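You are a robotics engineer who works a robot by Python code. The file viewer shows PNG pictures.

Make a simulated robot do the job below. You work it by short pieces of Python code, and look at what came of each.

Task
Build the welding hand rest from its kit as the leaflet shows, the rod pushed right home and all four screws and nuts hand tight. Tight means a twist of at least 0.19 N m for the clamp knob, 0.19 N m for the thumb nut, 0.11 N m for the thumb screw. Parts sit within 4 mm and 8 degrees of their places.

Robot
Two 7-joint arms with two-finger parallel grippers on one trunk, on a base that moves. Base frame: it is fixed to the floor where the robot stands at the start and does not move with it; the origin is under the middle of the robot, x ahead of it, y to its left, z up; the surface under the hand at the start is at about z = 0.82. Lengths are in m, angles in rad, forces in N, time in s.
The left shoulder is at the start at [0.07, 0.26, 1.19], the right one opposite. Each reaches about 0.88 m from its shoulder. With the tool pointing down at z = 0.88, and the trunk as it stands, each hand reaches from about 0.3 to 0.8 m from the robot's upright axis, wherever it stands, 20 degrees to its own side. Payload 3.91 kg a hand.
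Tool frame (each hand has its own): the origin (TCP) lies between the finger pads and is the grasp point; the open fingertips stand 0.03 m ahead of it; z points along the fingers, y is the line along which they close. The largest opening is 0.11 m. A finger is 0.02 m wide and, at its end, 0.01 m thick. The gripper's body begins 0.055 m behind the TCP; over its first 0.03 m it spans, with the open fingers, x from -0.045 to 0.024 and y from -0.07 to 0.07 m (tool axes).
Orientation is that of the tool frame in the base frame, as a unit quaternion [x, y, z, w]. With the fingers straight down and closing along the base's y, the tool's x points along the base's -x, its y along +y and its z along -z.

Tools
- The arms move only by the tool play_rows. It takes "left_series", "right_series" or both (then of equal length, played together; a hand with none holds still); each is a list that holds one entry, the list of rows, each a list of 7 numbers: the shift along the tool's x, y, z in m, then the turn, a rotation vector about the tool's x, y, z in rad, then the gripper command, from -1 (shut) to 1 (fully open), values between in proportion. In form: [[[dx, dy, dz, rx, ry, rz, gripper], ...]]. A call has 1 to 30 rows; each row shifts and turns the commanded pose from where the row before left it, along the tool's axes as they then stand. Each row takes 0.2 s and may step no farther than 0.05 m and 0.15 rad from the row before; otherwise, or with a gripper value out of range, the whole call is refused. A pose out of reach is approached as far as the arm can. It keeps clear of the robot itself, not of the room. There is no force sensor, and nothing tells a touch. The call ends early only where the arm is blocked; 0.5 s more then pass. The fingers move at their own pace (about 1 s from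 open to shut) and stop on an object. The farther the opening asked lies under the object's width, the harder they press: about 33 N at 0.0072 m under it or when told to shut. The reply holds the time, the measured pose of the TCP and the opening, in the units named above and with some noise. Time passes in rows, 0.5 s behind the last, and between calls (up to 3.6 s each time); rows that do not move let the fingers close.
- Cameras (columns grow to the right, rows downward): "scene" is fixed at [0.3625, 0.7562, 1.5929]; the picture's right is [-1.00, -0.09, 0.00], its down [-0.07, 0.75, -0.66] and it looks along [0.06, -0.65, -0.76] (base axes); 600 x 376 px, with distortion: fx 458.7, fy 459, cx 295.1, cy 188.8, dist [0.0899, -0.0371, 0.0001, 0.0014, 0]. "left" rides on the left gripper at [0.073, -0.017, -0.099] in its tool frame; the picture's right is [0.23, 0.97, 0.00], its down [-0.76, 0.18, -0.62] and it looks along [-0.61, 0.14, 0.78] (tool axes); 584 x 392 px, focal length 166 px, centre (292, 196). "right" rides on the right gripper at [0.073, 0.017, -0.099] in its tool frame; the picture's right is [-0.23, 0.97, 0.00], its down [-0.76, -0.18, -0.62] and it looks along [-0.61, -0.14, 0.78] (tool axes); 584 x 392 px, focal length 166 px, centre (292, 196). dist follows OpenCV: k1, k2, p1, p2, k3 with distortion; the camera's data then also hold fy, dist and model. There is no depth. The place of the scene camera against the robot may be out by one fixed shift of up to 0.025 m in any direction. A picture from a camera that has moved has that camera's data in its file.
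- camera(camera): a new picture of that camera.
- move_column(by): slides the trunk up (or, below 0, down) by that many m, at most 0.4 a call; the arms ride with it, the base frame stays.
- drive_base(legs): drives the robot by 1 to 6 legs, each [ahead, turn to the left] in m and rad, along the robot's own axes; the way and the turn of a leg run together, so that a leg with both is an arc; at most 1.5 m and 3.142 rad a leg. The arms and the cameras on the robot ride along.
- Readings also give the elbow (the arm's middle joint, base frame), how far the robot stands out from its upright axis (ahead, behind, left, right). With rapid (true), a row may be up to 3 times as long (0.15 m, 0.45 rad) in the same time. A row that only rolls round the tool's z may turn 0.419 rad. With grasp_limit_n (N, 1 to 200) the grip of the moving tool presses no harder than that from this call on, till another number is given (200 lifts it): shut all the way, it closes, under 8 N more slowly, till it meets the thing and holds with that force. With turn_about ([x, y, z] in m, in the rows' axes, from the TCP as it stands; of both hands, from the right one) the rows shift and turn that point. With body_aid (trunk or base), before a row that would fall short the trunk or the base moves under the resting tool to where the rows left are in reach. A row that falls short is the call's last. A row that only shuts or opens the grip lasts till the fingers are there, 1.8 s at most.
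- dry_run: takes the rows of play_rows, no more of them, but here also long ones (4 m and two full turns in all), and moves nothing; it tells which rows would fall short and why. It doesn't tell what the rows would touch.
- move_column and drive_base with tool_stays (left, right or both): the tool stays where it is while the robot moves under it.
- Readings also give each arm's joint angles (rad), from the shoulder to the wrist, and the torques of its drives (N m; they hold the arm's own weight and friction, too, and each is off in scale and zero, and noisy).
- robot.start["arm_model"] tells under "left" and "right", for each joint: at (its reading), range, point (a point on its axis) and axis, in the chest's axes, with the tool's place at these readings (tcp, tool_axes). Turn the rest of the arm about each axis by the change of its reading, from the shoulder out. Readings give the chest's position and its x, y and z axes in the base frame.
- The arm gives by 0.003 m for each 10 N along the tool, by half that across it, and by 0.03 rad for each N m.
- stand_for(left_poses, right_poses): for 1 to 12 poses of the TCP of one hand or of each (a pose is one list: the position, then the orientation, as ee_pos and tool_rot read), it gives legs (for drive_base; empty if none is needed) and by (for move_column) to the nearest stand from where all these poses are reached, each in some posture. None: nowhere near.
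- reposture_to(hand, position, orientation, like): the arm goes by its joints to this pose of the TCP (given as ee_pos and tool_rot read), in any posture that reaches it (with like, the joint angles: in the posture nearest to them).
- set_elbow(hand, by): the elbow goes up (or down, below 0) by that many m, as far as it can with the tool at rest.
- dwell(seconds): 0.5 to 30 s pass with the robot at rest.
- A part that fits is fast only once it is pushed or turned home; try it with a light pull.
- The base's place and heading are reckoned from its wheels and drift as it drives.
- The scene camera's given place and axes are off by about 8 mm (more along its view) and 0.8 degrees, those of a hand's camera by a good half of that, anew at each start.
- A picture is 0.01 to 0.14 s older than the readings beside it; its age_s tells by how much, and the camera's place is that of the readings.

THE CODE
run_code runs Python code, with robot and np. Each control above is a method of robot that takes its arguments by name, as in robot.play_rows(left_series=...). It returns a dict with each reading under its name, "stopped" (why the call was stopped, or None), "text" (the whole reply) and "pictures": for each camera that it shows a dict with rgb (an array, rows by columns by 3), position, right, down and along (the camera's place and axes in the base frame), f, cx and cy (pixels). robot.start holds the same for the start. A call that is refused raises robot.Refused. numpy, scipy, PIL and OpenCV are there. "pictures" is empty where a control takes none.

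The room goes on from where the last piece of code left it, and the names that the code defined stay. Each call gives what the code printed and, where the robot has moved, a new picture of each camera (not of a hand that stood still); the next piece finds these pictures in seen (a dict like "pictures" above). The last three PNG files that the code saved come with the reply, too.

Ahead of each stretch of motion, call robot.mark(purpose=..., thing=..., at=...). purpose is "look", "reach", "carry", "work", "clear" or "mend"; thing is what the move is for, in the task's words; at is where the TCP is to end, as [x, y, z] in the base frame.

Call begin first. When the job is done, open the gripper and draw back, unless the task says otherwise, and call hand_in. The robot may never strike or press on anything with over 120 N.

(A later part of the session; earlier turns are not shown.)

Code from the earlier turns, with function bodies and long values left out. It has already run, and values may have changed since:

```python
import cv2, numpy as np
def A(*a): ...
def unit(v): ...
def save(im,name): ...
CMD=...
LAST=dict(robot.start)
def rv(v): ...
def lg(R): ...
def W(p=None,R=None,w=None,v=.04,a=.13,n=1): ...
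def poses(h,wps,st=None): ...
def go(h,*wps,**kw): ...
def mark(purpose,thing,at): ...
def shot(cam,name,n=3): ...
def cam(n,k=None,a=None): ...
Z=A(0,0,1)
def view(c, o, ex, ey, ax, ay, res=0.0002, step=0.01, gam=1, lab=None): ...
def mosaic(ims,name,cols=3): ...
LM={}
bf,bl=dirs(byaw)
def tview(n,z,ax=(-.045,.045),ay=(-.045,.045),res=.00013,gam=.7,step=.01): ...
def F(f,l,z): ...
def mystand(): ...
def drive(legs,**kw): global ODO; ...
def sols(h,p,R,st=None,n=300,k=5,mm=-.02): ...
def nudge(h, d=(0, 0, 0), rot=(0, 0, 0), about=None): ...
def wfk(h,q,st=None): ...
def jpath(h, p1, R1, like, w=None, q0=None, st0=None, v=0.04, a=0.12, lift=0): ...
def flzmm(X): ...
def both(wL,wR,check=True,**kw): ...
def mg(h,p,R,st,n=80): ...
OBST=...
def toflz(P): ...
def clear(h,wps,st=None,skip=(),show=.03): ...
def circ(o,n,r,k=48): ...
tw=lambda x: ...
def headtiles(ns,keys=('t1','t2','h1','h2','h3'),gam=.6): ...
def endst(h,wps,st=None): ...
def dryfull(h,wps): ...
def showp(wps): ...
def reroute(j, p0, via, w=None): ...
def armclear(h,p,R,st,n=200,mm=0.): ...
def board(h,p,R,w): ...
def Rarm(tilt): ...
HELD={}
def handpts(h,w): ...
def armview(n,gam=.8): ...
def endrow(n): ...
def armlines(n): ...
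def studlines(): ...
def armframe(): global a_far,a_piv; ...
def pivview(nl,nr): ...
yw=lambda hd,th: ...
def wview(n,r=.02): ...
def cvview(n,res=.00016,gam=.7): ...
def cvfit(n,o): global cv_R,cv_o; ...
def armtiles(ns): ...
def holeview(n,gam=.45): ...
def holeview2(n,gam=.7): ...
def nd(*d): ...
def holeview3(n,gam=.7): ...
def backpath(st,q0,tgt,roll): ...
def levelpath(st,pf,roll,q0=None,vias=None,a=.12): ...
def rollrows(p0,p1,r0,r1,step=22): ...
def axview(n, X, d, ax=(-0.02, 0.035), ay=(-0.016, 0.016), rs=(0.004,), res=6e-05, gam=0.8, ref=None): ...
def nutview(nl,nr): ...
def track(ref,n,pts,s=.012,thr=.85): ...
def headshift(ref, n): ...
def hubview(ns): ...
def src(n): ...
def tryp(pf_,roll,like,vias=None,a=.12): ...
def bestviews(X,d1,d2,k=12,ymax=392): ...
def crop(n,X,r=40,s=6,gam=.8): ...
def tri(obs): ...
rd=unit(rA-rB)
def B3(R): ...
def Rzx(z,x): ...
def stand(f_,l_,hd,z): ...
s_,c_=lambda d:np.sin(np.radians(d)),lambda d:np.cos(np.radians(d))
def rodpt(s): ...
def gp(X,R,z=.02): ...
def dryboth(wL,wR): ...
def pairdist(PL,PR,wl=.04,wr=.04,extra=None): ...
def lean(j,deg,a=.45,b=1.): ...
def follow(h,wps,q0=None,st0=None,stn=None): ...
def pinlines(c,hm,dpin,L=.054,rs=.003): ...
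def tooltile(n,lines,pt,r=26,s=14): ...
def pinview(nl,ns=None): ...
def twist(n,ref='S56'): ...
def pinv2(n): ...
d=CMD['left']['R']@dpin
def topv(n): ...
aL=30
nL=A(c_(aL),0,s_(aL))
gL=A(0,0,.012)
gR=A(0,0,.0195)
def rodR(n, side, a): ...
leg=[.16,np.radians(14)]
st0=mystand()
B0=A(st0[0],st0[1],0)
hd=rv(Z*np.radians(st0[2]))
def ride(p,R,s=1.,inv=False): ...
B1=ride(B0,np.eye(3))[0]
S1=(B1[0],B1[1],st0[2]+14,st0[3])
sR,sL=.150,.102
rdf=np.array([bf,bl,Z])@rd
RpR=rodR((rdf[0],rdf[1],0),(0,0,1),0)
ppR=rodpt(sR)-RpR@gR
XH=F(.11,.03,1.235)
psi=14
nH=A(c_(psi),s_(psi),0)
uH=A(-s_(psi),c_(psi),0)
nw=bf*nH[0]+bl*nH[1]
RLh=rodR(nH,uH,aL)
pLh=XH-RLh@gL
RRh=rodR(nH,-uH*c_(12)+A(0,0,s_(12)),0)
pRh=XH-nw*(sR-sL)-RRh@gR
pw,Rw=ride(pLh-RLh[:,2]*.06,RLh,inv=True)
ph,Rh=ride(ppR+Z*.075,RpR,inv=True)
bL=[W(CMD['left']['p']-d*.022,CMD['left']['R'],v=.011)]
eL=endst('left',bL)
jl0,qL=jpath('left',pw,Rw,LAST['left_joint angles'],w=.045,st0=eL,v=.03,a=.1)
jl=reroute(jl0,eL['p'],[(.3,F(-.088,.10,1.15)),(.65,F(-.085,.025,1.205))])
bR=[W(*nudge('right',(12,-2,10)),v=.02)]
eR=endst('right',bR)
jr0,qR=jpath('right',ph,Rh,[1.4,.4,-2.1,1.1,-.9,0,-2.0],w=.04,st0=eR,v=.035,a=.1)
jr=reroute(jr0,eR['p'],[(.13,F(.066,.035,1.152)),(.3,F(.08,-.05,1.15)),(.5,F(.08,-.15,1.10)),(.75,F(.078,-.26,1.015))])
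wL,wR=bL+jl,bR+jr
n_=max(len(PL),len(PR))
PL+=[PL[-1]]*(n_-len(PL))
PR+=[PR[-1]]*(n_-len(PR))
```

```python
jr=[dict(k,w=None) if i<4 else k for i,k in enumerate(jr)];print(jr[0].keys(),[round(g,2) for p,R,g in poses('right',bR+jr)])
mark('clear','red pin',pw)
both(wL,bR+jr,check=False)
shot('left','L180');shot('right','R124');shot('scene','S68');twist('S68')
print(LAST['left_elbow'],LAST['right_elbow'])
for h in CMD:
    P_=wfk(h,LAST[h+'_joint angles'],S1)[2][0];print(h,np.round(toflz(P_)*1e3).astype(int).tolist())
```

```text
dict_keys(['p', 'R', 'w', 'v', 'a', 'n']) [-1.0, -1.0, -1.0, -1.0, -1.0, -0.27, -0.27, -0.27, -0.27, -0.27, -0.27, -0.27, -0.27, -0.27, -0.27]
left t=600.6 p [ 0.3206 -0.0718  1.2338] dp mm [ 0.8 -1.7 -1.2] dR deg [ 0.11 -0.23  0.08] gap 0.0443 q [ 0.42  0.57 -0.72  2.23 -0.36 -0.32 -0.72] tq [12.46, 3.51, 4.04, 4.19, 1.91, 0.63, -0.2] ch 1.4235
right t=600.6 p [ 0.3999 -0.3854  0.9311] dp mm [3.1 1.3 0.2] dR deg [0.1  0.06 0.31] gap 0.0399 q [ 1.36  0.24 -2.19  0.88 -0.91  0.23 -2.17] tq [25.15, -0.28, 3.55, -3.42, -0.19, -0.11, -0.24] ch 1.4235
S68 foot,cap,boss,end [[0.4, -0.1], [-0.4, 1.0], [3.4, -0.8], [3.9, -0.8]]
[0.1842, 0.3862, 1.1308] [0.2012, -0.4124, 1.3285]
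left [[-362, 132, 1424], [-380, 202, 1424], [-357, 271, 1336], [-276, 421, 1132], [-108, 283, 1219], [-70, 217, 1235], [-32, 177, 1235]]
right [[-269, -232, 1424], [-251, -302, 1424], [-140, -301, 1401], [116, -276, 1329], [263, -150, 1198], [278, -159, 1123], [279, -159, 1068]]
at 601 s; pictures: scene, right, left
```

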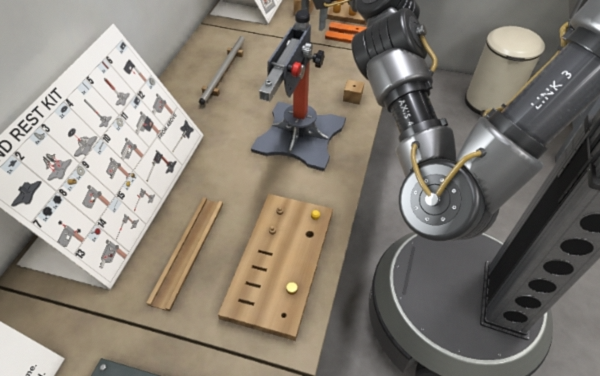

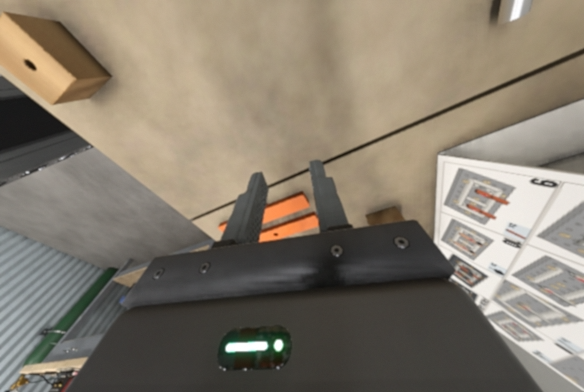

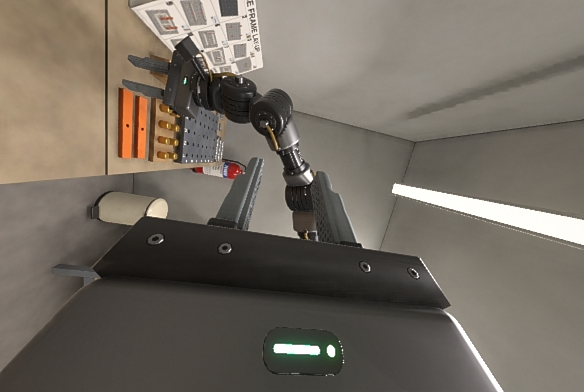

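```python
mark('reach','rod',ppR+Z*.075)
drive([leg])
shot('left','L181');shot('right','R125');shot('scene','S69')
print(flzmm(CMD['left']['p']),flzmm(CMD['right']['p']),flzmm(ppR))
rn=unit(np.cross(rd,Z))
ims=[view('R125',rodpt(.15),rd,rn,(-.17,.17),(-.04,.04),.0002,.01,.8),view('L181',rodpt(.15),rd,Z,(-.17,.17),(-.04,.04),.0002,.01,.8),view('R124',rodpt(.3),rd,rn,(-.03,.05),(-.04,.04),.0002,.01,.8)]
mosaic(ims,'a.png',1);print(list(LM))
```

```text
None [0.0228, -0.0113, 0.003] (np.float64(0.015885893514485046), np.float64(-0.014545549363824052), np.float64(0.254780483723174), np.float64(1.4234))
[  61.3   77.6 1235.6] [ 278.4 -163.3  931.7] [ 276.2 -161.9  855.9]
['W1', 'W2', 'N1', 'N2', 'TS', 'sF', 'sL', 'sR', 'bFR', 'bNL', 'tFL', 'tFR', 'W1b', 'W2b', 'tslot', 'a1', 'a2', 'a3', 'a4', 'a5', 'b1', 'b2', 'b3', 'b4', 'b5', 'dF', 'dN', 'dL', 'dR', 'hA', 'hB', 'hboss2', 'pinT', 'poN', 'n_fA', 'n_fB', 'n_fC', 'n_aE', 'n_aS', 'n_cp', 'n_tc', 'r_cap', 'r_knob', 'r_sl', 'r_armend', 'r_armL']
at 603 s; pictures: scene, right, left, a.png
```

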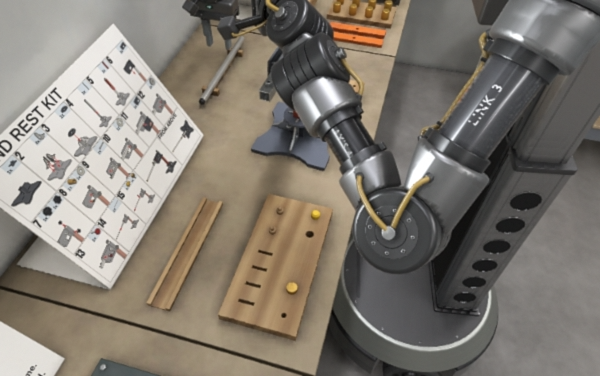

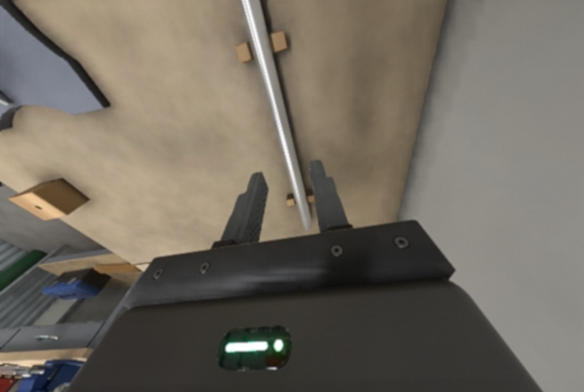

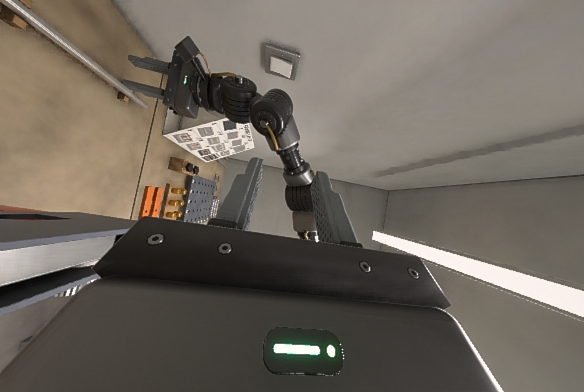

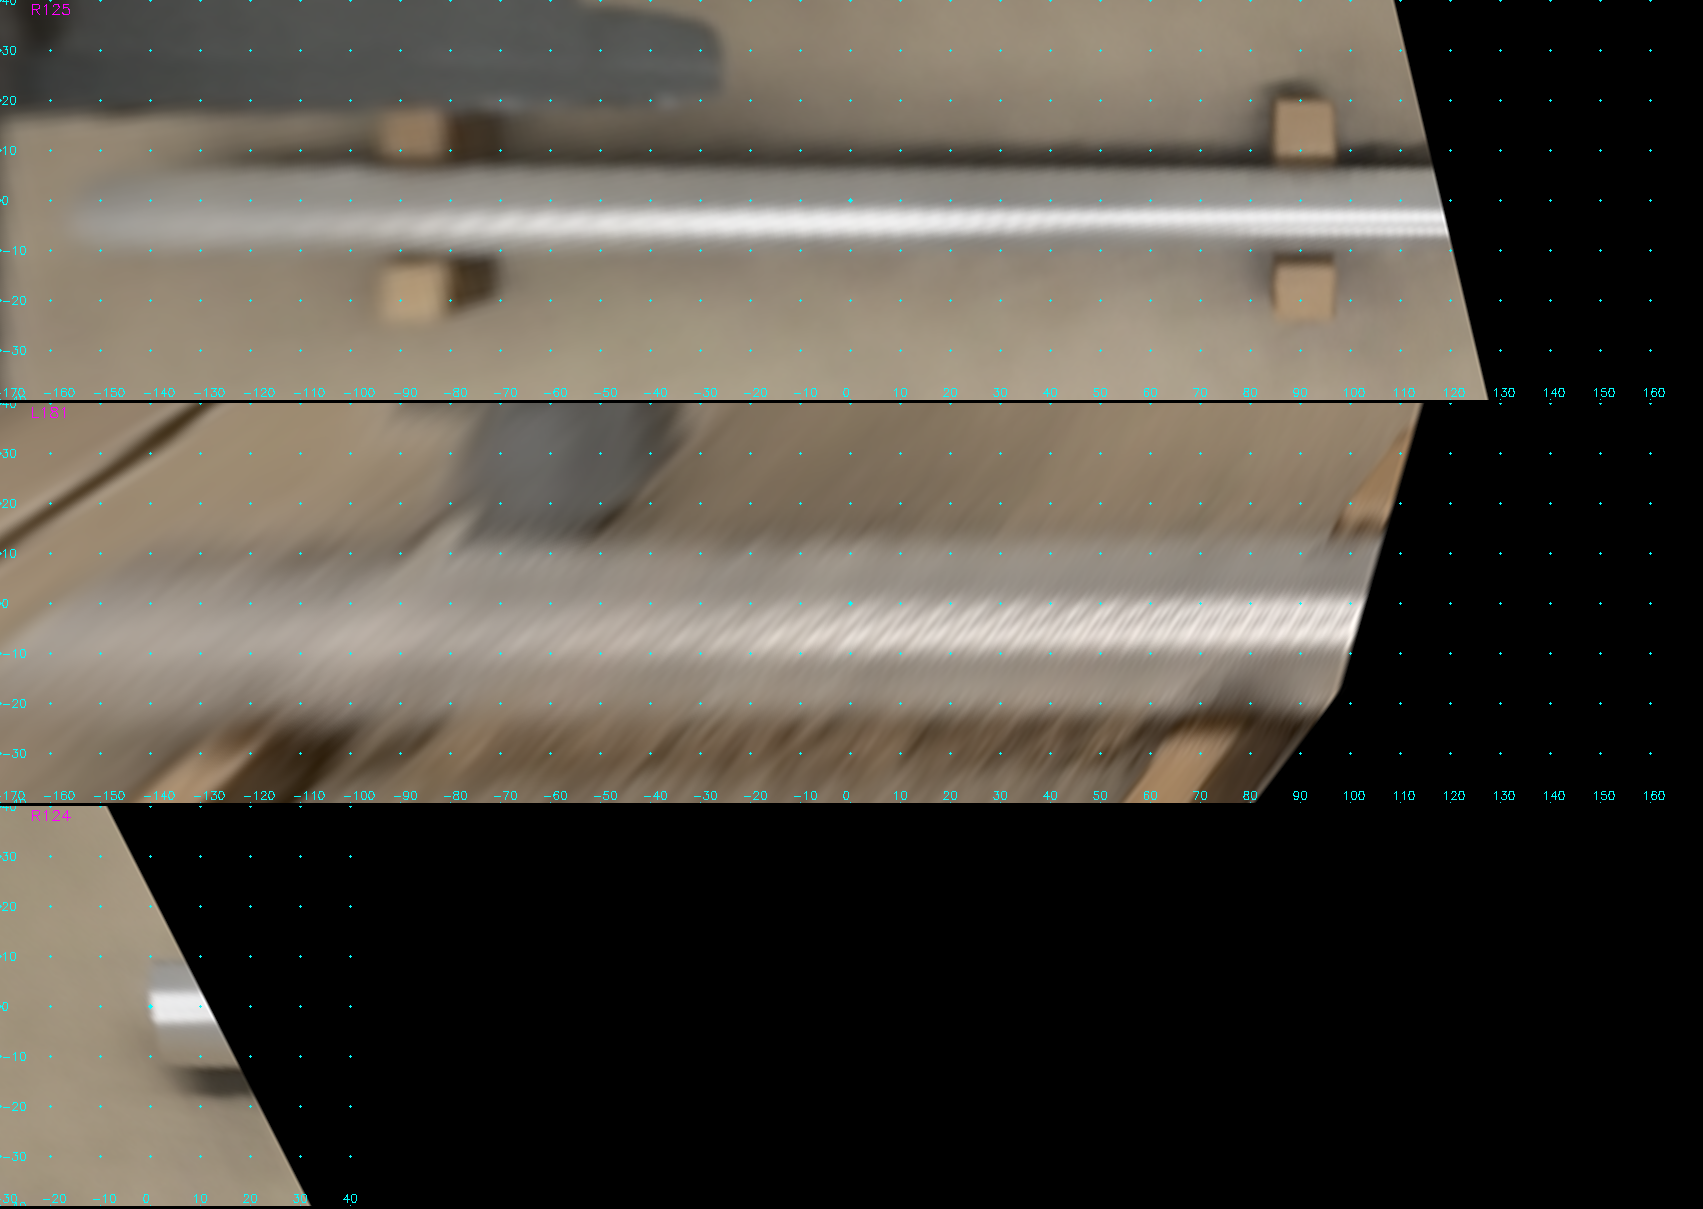

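```python
p1=ppR-rn*.002+rd*.001+Z*.0005
mark('reach','rod',p1)
wps=[W(p1+Z*.015,RpR,w=.036,v=.025),W(p1,RpR,v=.008)]
if dryfull('right',wps):
    go('right',*wps)
    shot('right','R126');shot('scene','S70');shot('left','L182');c=cam('R126')
    print(np.round(np.array([bf,bl,Z])@(c['p']-CMD['right']['p'])*1e3,1),np.round(np.degrees(lg(CMD['right']['R'].T@c['R'])),2))
    mosaic([tview('R126',.0195,(-.035,.035),(-.05,.105),.0002,.8),crop('S70',p1-Z*.02,30,12),crop('L182',p1-Z*.02,30,12)],'a.png',3)
```

```text
dry 5 every row is in reach
right t=604.2 p [ 0.6322 -0.2599  0.8557] dp mm [-0.3  1.7 -0.7] dR deg [0.1  0.23 0.  ] gap 0.0364 q [ 1.16  0.07 -2.27  0.44 -0.83  0.39 -2.28] tq [24.49, -0.52, 1.1, -4.09, -0.24, -0.06, 0.01] ch 1.4243
[-1.3  2.  -0.2] [ 0.27  0.04 -0.05]
at 604 s; pictures: scene, right
```

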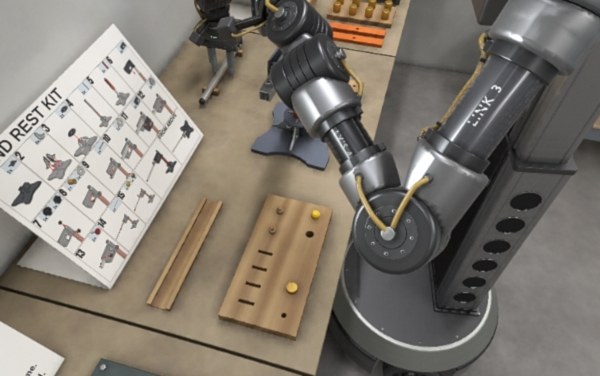

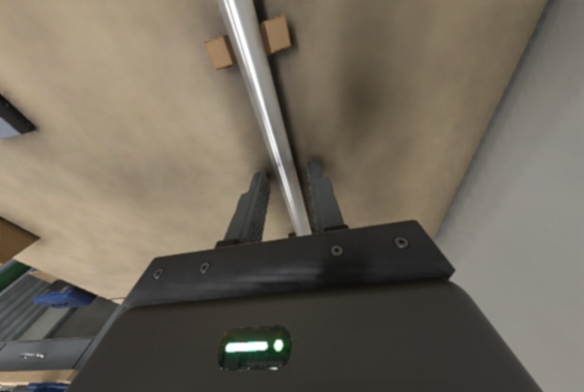

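View /workdir/runs/start0/a.png

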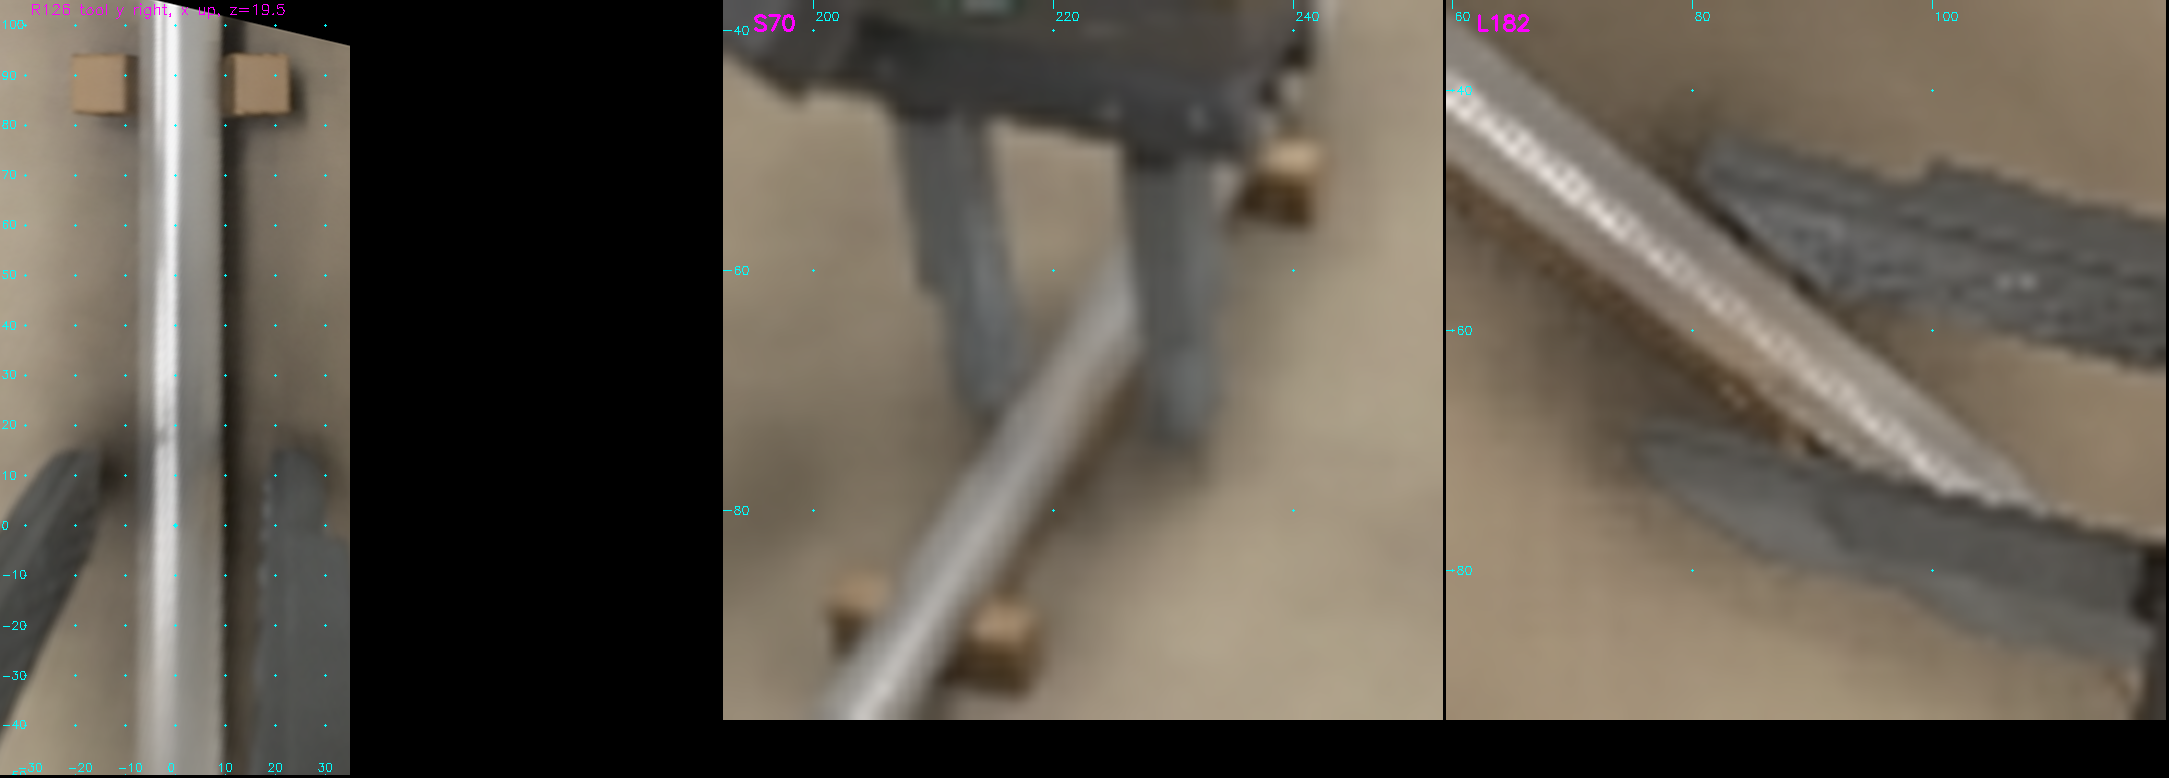

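```python
go('right',W(p1+rn*.0007,RpR,w=0.,n=1),grasp_limit_n=200)
assert .012<LAST['right_finger_gap']<.019
mark('carry','rod',p1+Z*.03)
go('right',W(p1+Z*.03,RpR,v=.01))
shot('right','R127');shot('left','L183');shot('scene','S71')
c=cam('R127');X=c['p']+c['R']@gR
save(np.vstack([axview(n,X,c['R'][:,0],(-.17,.17),(-.025,.025),(.008,),.0002,.8) for n in('R127','L183','S71')]),'a.png')
HELD['right']=(.016,np.array([q for s in np.linspace(-.152,.15,31) for q in circ(gR+A(s,0,0),A(1,0,0),.008,6)]))
sols('right',pRh,RRh)
jr0,qR=jpath('right',pRh,RRh,[1.2,.6,-1.8,1.9,-.3,.9,-.5],v=.04,a=.12);print(np.round(qR,2));showp(jr0)
print([np.round(np.array([bf,bl,Z])@k['R'][:,0],2).tolist() for k in jr0[::2]])
```

```text
right t=605.0 p [ 0.6321 -0.2605  0.8553] dp mm [-1.1  1.3 -1.1] dR deg [0.1  0.23 0.  ] gap 0.0149 q [ 1.15  0.07 -2.28  0.44 -0.82  0.4  -2.28] tq [23.9, 0.11, 1.79, -3.87, -0.41, -0.08, -0.1] ch 1.4243
right t=606.3 p [ 0.631  -0.2607  0.8863] dp mm [-1.5  0.9 -0.1] dR deg [0.1  0.23 0.  ] gap 0.0149 q [ 1.24  0.17 -2.18  0.68 -0.89  0.26 -2.25] tq [26.14, 0.32, 2.93, -3.65, -0.44, -0.12, -0.1] ch 1.4243
  m 0.00 [ 0.57  0.29 -0.18  1.99 -1.46  0.07 -0.6 ] elbow z 1.13
  m 0.48 [ 0.7   0.58 -0.63  2.03 -0.97  0.17 -0.53] elbow z 1.19
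  m 0.47 [ 0.78  0.66 -0.8   2.04 -0.81  0.2  -0.5 ] elbow z 1.22
  m 0.46 [ 1.2   0.81 -1.49  2.06 -0.26  0.24 -0.39] elbow z 1.32
  m 0.46 [ 1.43  0.79 -1.86  2.06  0.01  0.25 -0.34] elbow z 1.38
  m 0.02 [ 1.81  0.57 -2.55  2.05  0.6   0.22 -0.22] elbow z 1.48
[ 1.27  0.81 -1.6   2.06 -0.18  0.25 -0.38]
[ 262 -147  884] [ 250 -133  886] [ 237 -117  891] [ 226 -103  899] [215 -87 910] [204 -73 924] [193 -58 942] [183 -45 961] [172 -32 985] [ 162  -21 1009] [ 151  -12 1038] [ 140   -4 1068] [ 128    2 1101] [ 114    5 1134] [  99    6 1172] [  84    4 1207] [  68    0 1239]
[[0.03, 1.0, 0.07], [0.21, 0.96, 0.2], [0.39, 0.87, 0.3], [0.55, 0.75, 0.36], [0.69, 0.62, 0.38], [0.81, 0.48, 0.34], [0.9, 0.35, 0.26], [0.95, 0.27, 0.13], [0.97, 0.24, 0.0]]
at 606 s; pictures: scene, right, a.png
```

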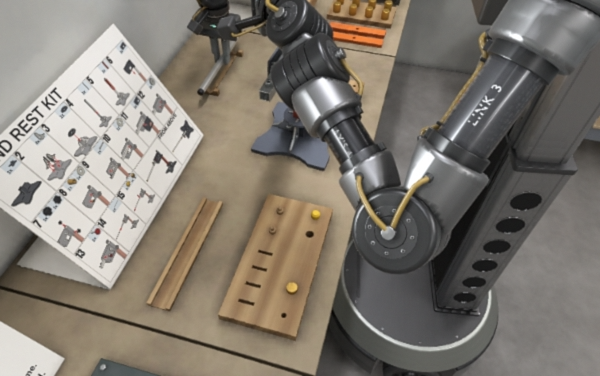

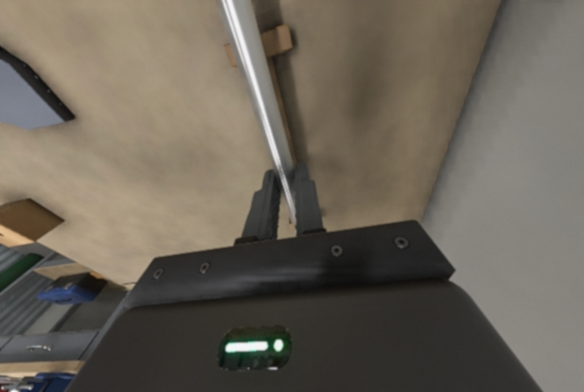

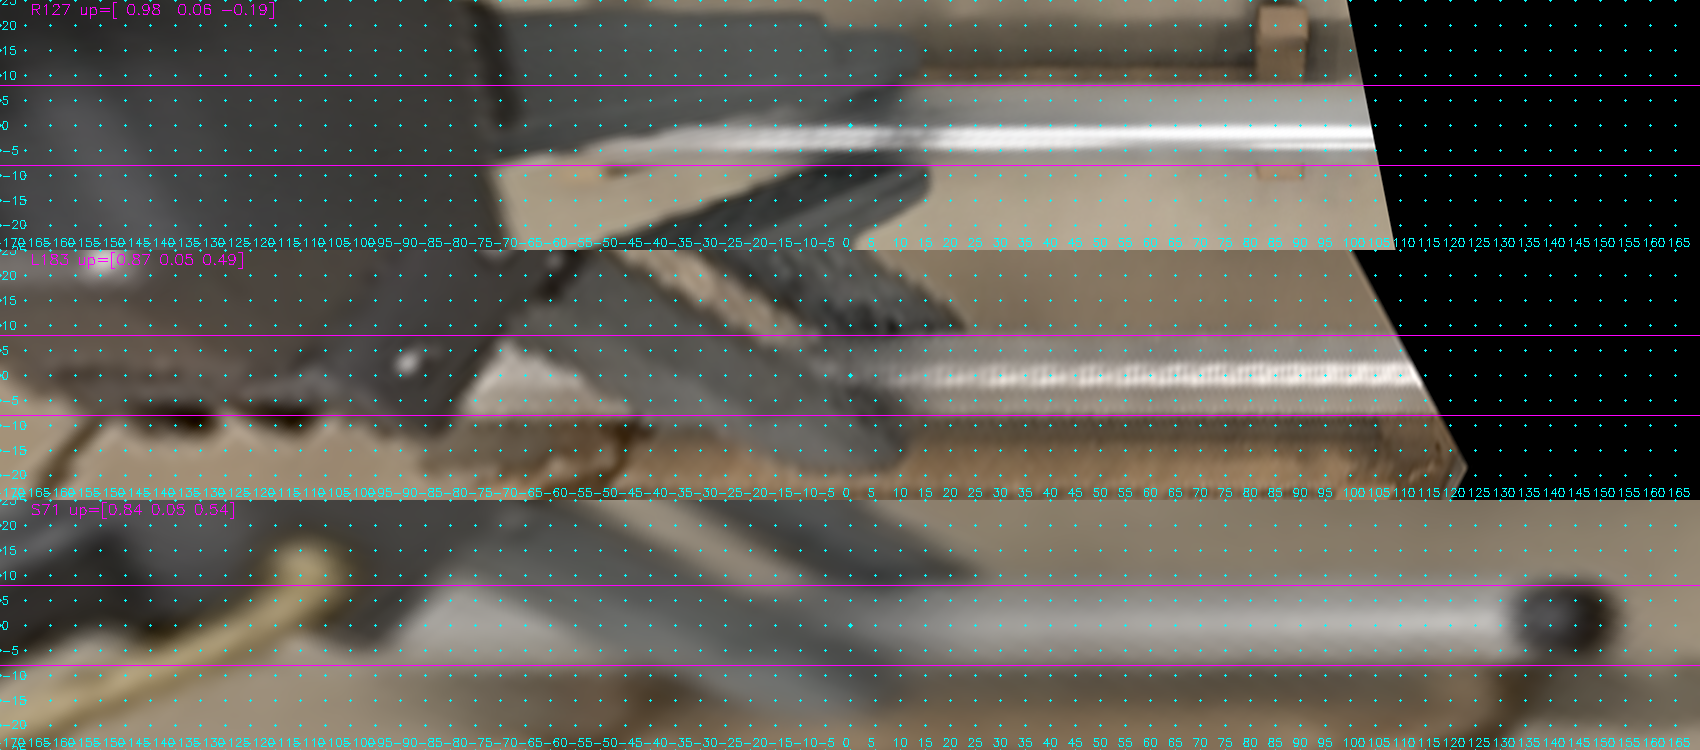

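```python
from scipy.spatial import cKDTree
def pairdist(PL,PR):
    out=[]
    for (pl,Rl,gl),(pr,Rr,gr) in zip(PL,PR):
        Xl=np.vstack(list(handpts('left',(gl+1)*.055).values()))@Rl.T+pl;Xr=np.vstack(list(handpts('right',(gr+1)*.055).values()))@Rr.T+pr
        out.append(round(float(cKDTree(Xl).query(Xr)[0].min()*1e3)))
    return out
OBST['board']=((.195,.40),(.075,.52),(.8,1.095));OBST['wall']=((.44,.6),(-1,1),(.8,2))
jr=reroute(jr0,CMD['right']['p'],[(.3,F(.228,-.15,.98)),(.55,F(.165,-.135,1.115)),(.8,F(.098,-.085,1.222))]);showp(jr)
clear('right',jr,show=.09)
PR=poses('right',jr);PL=[(CMD['left']['p'],CMD['left']['R'],CMD['left']['g'])]*len(PR);print(pairdist(PL,PR))
ok=dryfull('right',jr)
```

```text
[ 268 -159  899] [ 260 -158  915] [ 250 -155  934] [ 240 -153  955] [ 229 -150  978] [ 217 -148 1004] [ 202 -145 1037] [ 186 -142 1072] [ 170 -137 1105] [ 155 -130 1134] [ 137 -121 1165] [ 119 -110 1193] [ 104  -95 1215] [  94  -77 1225] [  85  -55 1232] [  76  -29 1237] [  68    0 1239]
17 rows; {'finger-table': (48, 0), 'held-table': (41, 0), 'held-board': (80, 2), 'held-post': (76, 14), 'finger-post': (82, 16), 'body-post': (77, 16)}
[260, 268, 257, 246, 237, 224, 212, 197, 188, 179, 152, 130, 112, 94, 72, 45, 17]
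  dry 17 every row is in reach
at 606 s; pictures: scene
```

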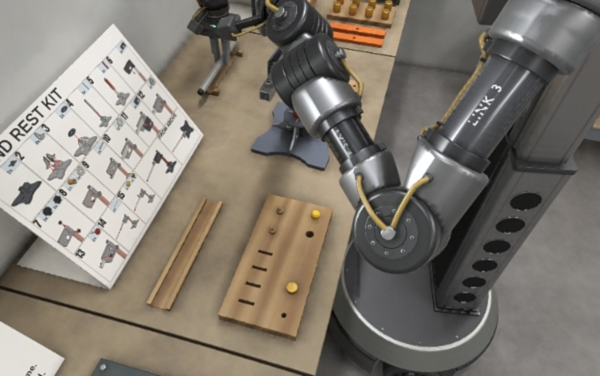

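```python
mark('carry','rod',pRh)
go('right',*jr)
shot('right','R128');shot('left','L184');shot('scene','S72')
c=cam('R128');X=c['p']+c['R']@gR;dR=c['R'][:,0]
print(flzmm(X),np.round(np.array([bf,bl,Z])@dR,3))
cl=cam('L184');print('left',flzmm(cl['p']),np.round(np.array([bf,bl,Z])@(cl['p']-CMD['left']['p'])*1e3,1))
save(np.vstack([axview(n,X,dR,(-.04,.17),(-.025,.025),(.008,),.00013,.8) for n in('R128','L184','S72')]),'a.png')
```

```text
right t=610.4 p [ 0.4691 -0.0535  1.2401] dp mm [-2.   2.4  1. ] dR deg [0.14 0.18 0.21] gap 0.0149 q [ 1.01  0.77 -1.2   2.06 -0.48  0.23 -0.43] tq [19.02, 3.75, 7.89, 1.74, 1.74, 0.2, -0.17] ch 1.4248
[  61.5   20.3 1236. ] [ 0.97   0.244 -0.002]
left [  62.9   77.7 1235.1] [ 1.6  0.1 -0.5]
at 610 s; pictures: scene, right, a.png
```

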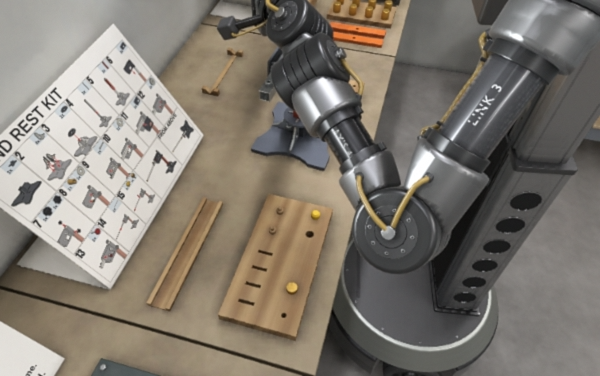

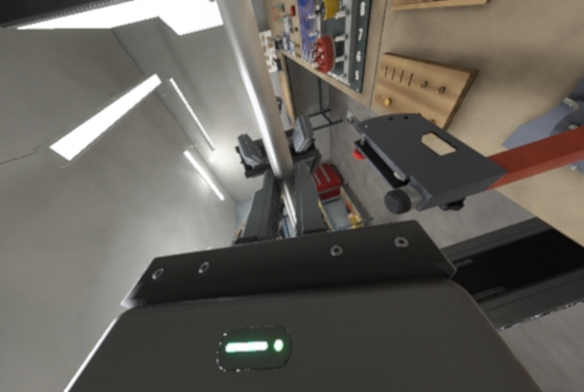

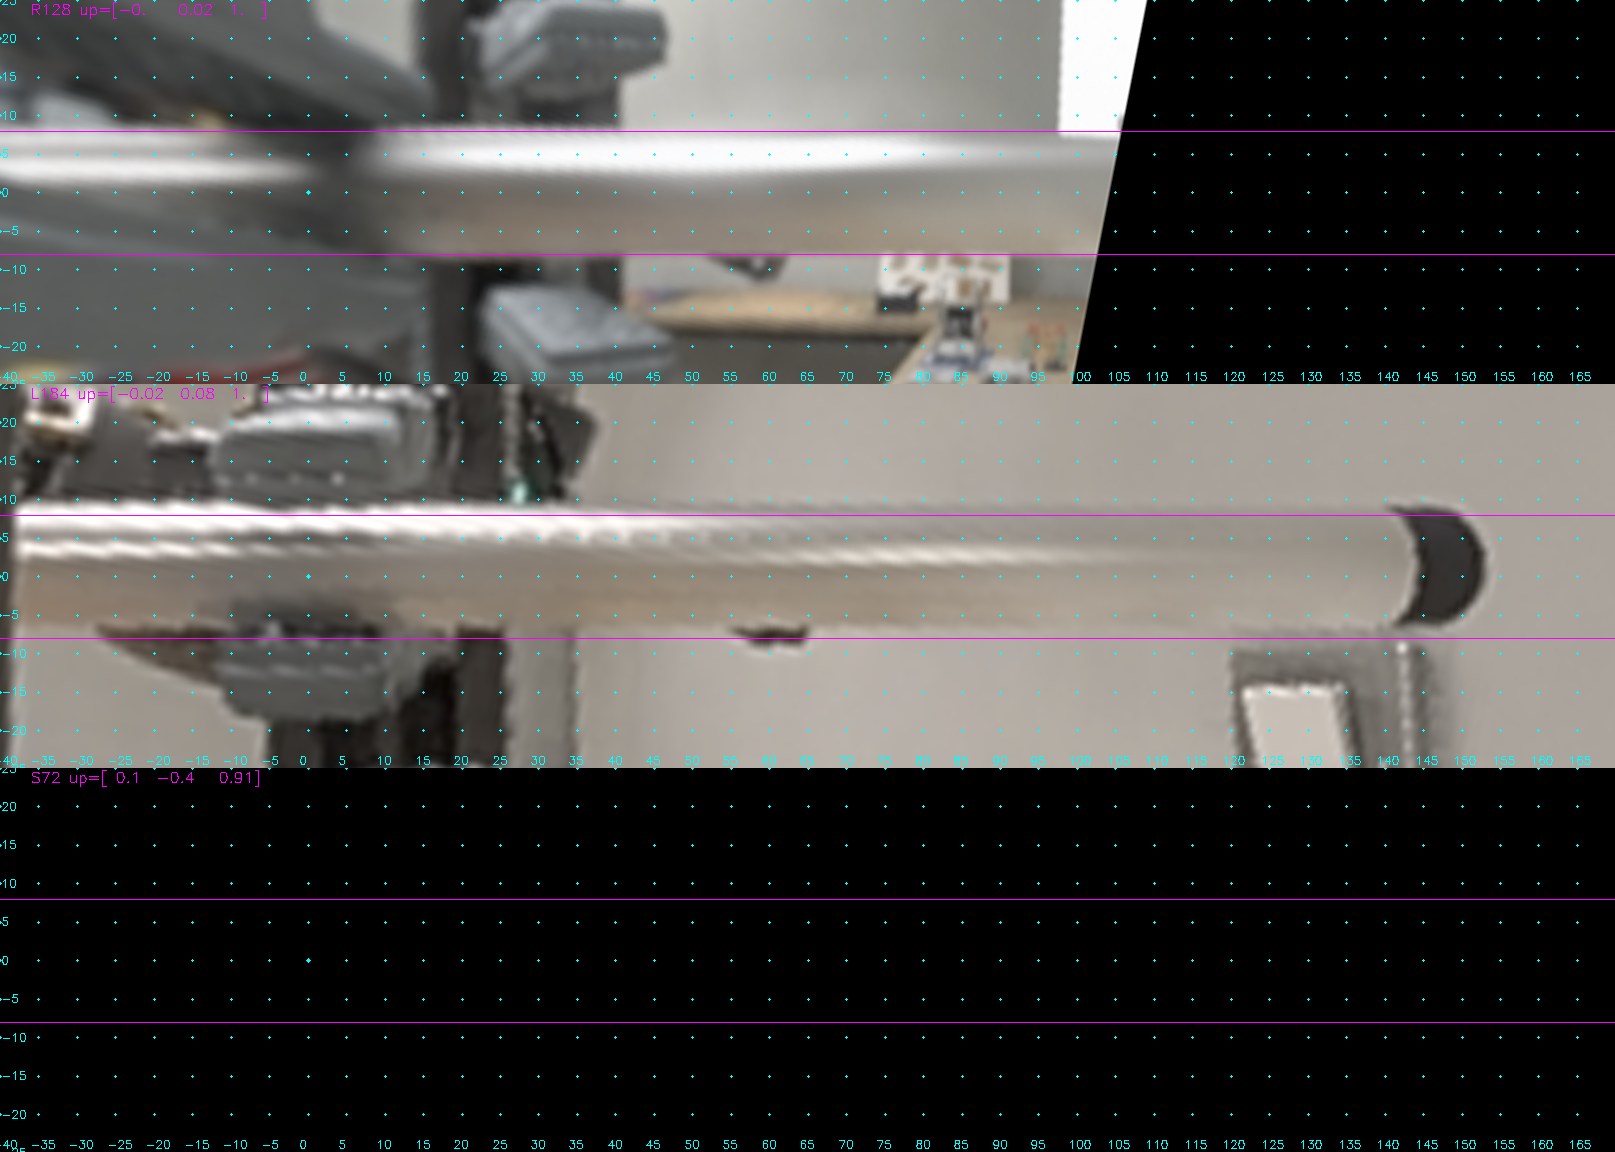

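```python
dRf=np.array([bf,bl,Z])@dR;RLh=rodR(dRf,(-dRf[1],dRf[0],0),aL);pLh=X+dR*.0485+Z*.0013-RLh@gL
pc=pLh-bf*.001+Z*.0003
wps=[W(pc-RLh[:,2]*.012,RLh,w=.04,v=.02),W(pc,RLh,v=.008)]
print(pairdist(poses('left',wps),[(CMD['right']['p'],CMD['right']['R'],-.7)]*9))
mark('reach','rod',pc)
if dryfull('left',wps):
    go('left',*wps)
    shot('left','L185');shot('right','R129')
    def rodview(n,ax=(-.04,.125),res=.00011):
        c=cam(n);return axview(n,c['p']+c['R']@gL,c['R']@nL,ax,(-.025,.025),(.008,),res,.8)
    c=cam('L185')
    save(np.vstack([rodview('L185'),axview('R129',c['p']+c['R']@gL,c['R']@nL,(-.04,.125),(-.025,.025),(.008,),.00011,.8)]),'a.png')
```

```text
[16, 12, 10, 10, 10]
  dry 5 every row is in reach
left t=611.8 p [ 0.5105 -0.023   1.2343] dp mm [-0.6  0.7 -3.2] dR deg [0.02 0.13 0.2 ] gap 0.0397 q [ 0.49  0.43 -0.76  2.12 -0.37 -0.37 -0.75] tq [13.88, 1.24, 3.36, 4.24, 1.88, 0.72, -0.15] ch 1.4248
at 612 s; pictures: scene, left, a.png
```

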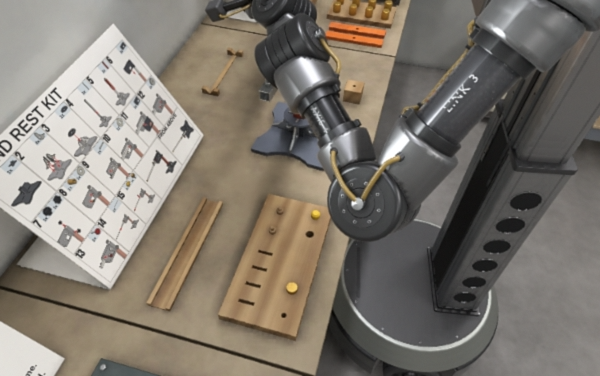

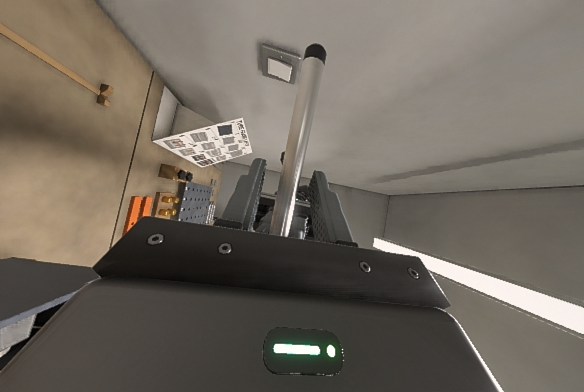

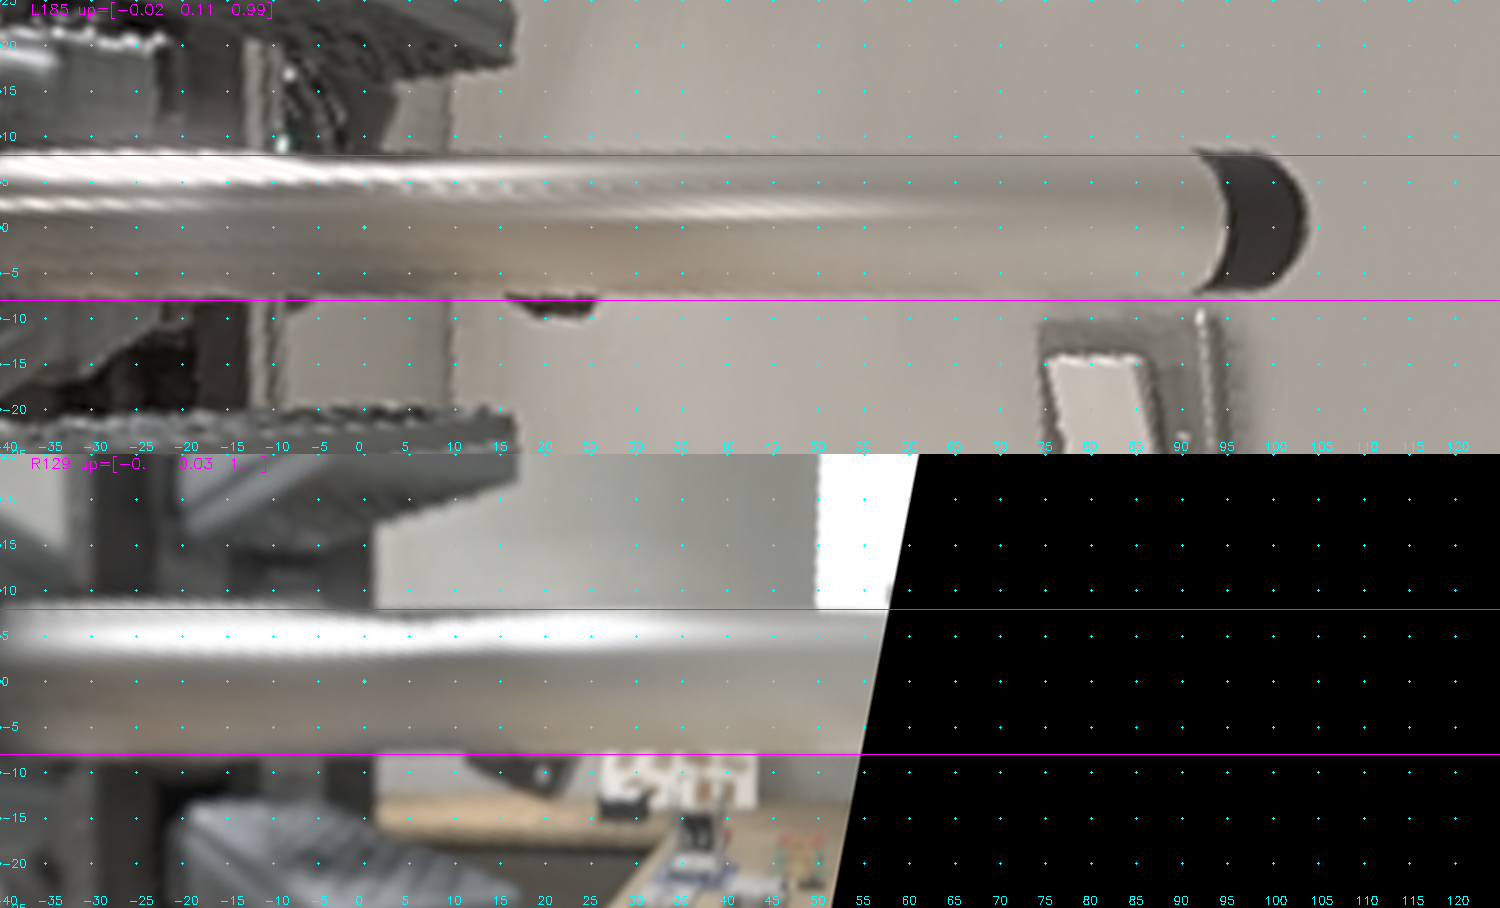

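```python
go('left',W(*nudge('left',(0,0,.5)),w=0.,n=1),grasp_limit_n=200)
assert .012<LAST['left_finger_gap']<.019
shot('left','L186')
mark('clear','rod',CMD['right']['p'])
go('right',W(w=.04,n=1))
shot('left','L187');print(LAST['left_finger_gap'])
save(np.vstack([rodview('L186'),rodview('L187')]),'a.png')
del HELD['right'];HELD['left']=(.016,np.array([q for s in np.linspace(-.2,.102,41) for q in circ(gL+nL*s,nL,.008,6)]))
MOUTH=F(.001,.1925,1.0848);nI=unit(A(-.02,-1,.023));nIw=bf*nI[0]+bl*nI[1]+Z*nI[2]
RLi=rodR(nI,(-1,0,0),aL);nose=gL+nL*.102;pLi=MOUTH-nIw*.022-RLi@nose;print(flzmm(pLi));sols('left',pLi,RLi)
Rs=Rzx((0,c_(25),-s_(25)),(0,0,1));ps=F(-.001,-.055,1.092);sols('right',ps,Rs)
```

```text
left t=612.6 p [ 0.5116 -0.023   1.2364] dp mm [ 0.5  0.7 -1.6] dR deg [0.02 0.13 0.2 ] gap 0.0149 q [ 0.49  0.43 -0.76  2.12 -0.37 -0.37 -0.75] tq [14.77, 0.48, 3.71, 3.34, 1.74, 0.59, -0.18] ch 1.4235
right t=613.4 p [ 0.4696 -0.0543  1.2407] dp mm [-1.5  1.6  1.6] dR deg [0.07 0.18 0.21] gap 0.0402 q [ 1.01  0.77 -1.2   2.06 -0.48  0.23 -0.43] tq [18.26, 3.21, 7.26, 1.6, 1.57, 0.3, -0.17] ch 1.4235
0.0149
[  -6.8  322.6 1081.8]
  m 0.55 [-0.17  0.42  0.28  1.84 -0.91  0.27  2.02] elbow z 1.08
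  m 0.66 [-0.2   0.5   0.18  1.85 -0.77  0.3   2.06] elbow z 1.09
  m 0.64 [-0.04  1.01 -0.67  1.88  0.18  0.37  2.36] elbow z 1.21
  m 0.53 [ 0.29  1.12 -1.22  1.87  0.53  0.34  2.47] elbow z 1.24
  m 0.42 [ 0.8   1.11 -1.98  1.84  0.91  0.27  2.59] elbow z 1.28
  m 0.00 [ 1.12  0.96 -2.56  1.8   1.28  0.16  2.69] elbow z 1.30
  m 0.05 [ 0.1   0.33 -0.11  2.21 -1.42 -0.28 -2.33] elbow z 1.07
  m 0.30 [ 0.14  0.5  -0.32  2.22 -1.16 -0.26 -2.31] elbow z 1.10
  m 0.29 [ 0.34  0.76 -0.78  2.23 -0.71 -0.23 -2.28] elbow z 1.16
  m 0.28 [ 0.71  0.9  -1.37  2.23 -0.3  -0.22 -2.25] elbow z 1.23
  m 0.28 [ 1.18  0.85 -2.08  2.23  0.15 -0.22 -2.22] elbow z 1.31
  m -0.01 [ 1.46  0.66 -2.58  2.23  0.55 -0.23 -2.19] elbow z 1.36
at 613 s; pictures: scene, right, left, a.png
```

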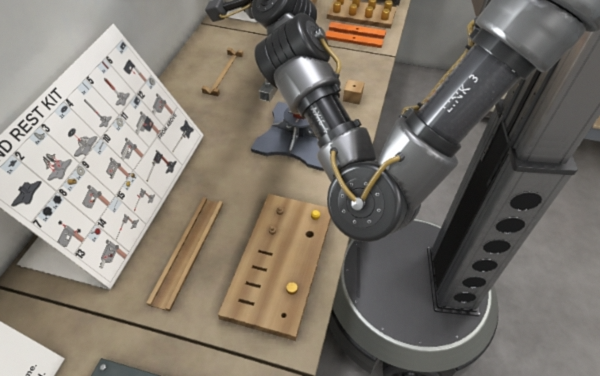

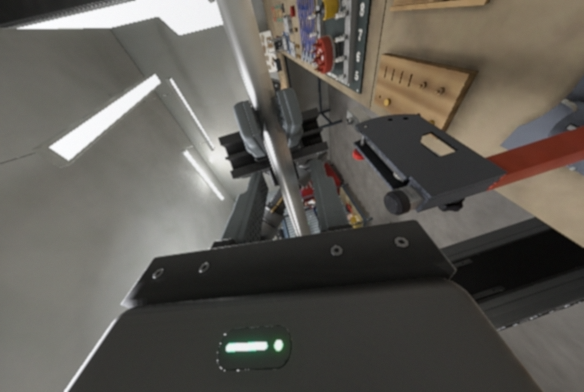

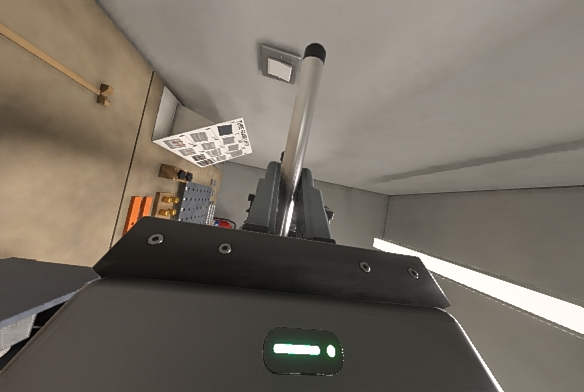

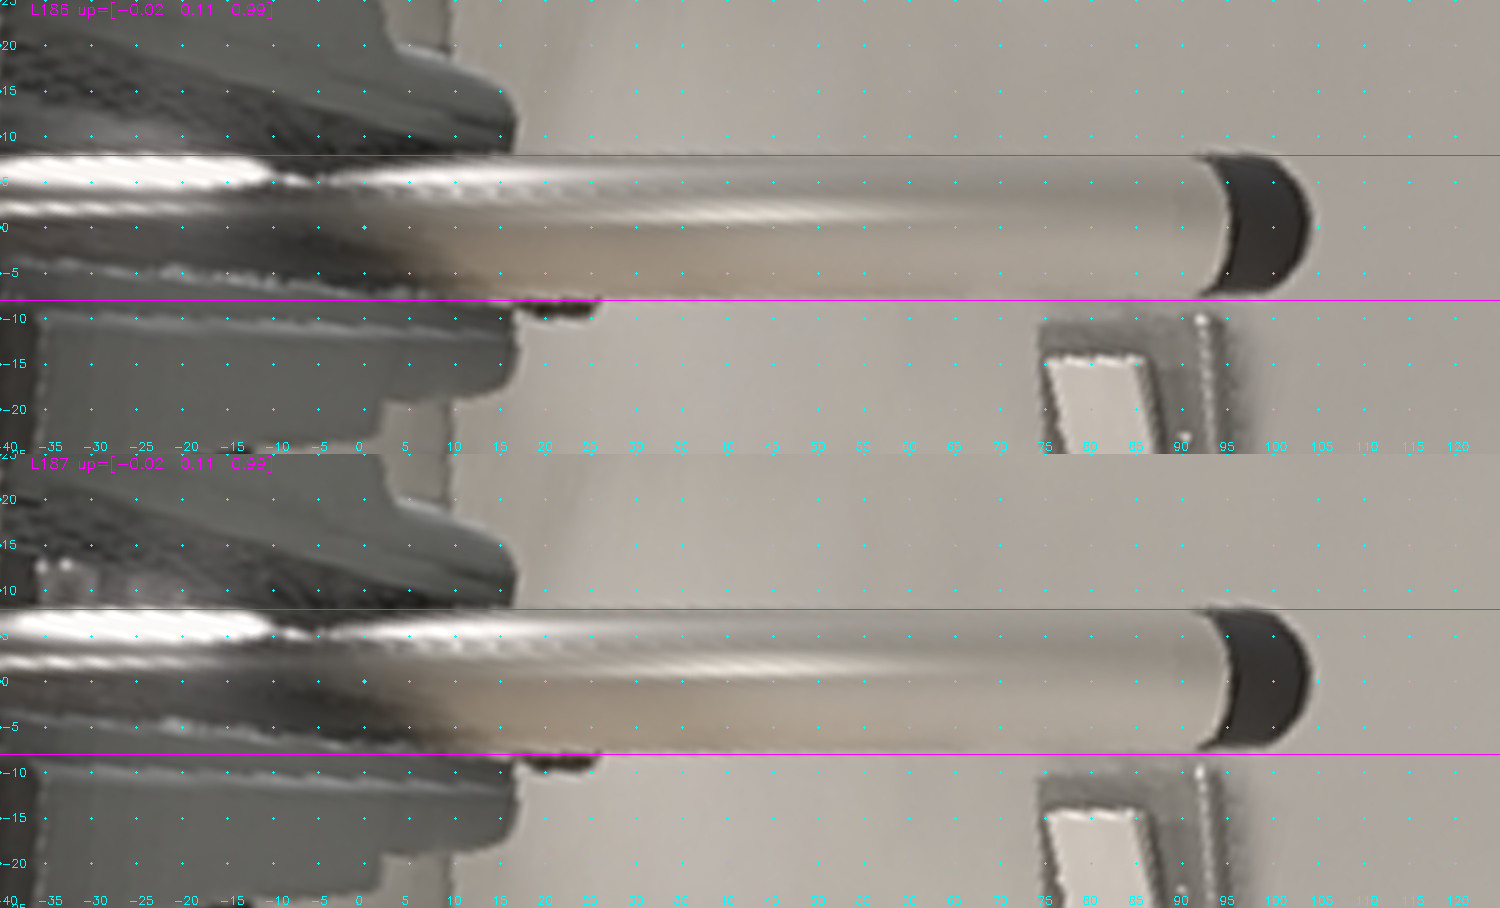

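```python
nose=gL+nL*.101;pLi=MOUTH-nIw*.022-RLi@nose
bR=[W(CMD['right']['p']-CMD['right']['R'][:,2]*.04,CMD['right']['R'],v=.02)];eR=endst('right',bR)
jr0,qR=jpath('right',ps,Rs,[.71,.9,-1.37,2.23,-.3,-.22,-2.25],w=.0,st0=eR,v=.03,a=.12);showp(jr0)
jr=reroute(jr0,eR['p'],[(.35,F(.055,-.07,1.21)),(.75,F(.012,-.075,1.125))])
clear('right',bR+jr,show=.06)
jl0,qL=jpath('left',pLi,RLi,[-.1,.8,-.3,1.87,-.25,.35,2.2],v=.04,a=.145);showp(jl0);print(np.round(qL,2))
jl=reroute(jl0,CMD['left']['p'],[(.3,F(.09,.13,1.255)),(.6,F(.05,.26,1.215)),(.85,F(.005,.33,1.125))])
clear('left',jl,show=.07)
wL=[W(n=2)]+jl;wR=bR+jr
PL=poses('left',wL);PR=poses('right',wR);n_=max(len(PL),len(PR));PL+=[PL[-1]]*(n_-len(PL));PR+=[PR[-1]]*(n_-len(PR));print(pairdist(PL,PR))
print([np.round(toflz(p+R@(gL-nL*.2))*1e3).astype(int).tolist() for p,R,g in PL[::2]])
ok=dryboth(wL,wR)
```

```text
[  74  -37 1234] [  70  -37 1221] [  65  -37 1208] [  60  -37 1195] [  55  -38 1183] [  49  -39 1171] [  43  -40 1158] [  36  -42 1147] [  29  -44 1135] [  22  -46 1124] [  15  -49 1112] [   7  -52 1102] [  -1  -55 1092]
15 rows; {'finger-post': (8, 14), 'finger-plate': (24, 14), 'finger-knob': (18, 14), 'finger-cover': (41, 14), 'finger-arm': (54, 14), 'finger-nut1': (53, 14)}
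[ 100   53 1229] [ 100   64 1221] [  99   77 1212] [  98   88 1205] [  97  101 1196] [  95  112 1188] [  92  125 1179] [  89  138 1171] [  86  152 1162] [  82  165 1154] [  77  178 1146] [  72  191 1139] [  66  204 1131] [  60  217 1124] [  52  231 1117] [  45  244 1111] [  37  258 1104] [  30  270 1099] [  21  284 1094] [  11  297 1089] [   2  310 1085] [  -7  322 1082]
[-0.19  0.82 -0.26  1.88 -0.21  0.37  2.23]
27 rows; {'body-plate': (56, 0), 'body-post': (48, 0), 'body-boss': (64, 4), 'body-cover': (60, 0), 'body-pin': (57, 0), 'cam-arm': (47, 11), 'cam-boss': (50, 10), 'held-arm': (21, 26), 'held-boss': (36, 26)}
[13, 27, 35, 49, 73, 90, 106, 120, 131, 147, 173, 193, 207, 221, 226, 227, 230, 233, 235, 237, 239, 245, 247, 249, 251, 248, 244, 241, 237]
[[-86, -17, 1238], [-85, -12, 1255], [-79, 7, 1298], [-73, 25, 1326], [-62, 57, 1359], [-50, 96, 1386], [-31, 160, 1410], [-14, 238, 1412], [1, 317, 1394], [13, 387, 1360], [16, 423, 1332], [16, 469, 1281], [13, 501, 1225], [13, 517, 1149], [7, 515, 1077]]
  dry 29 every row is in reach
at 613 s; pictures: scene
```

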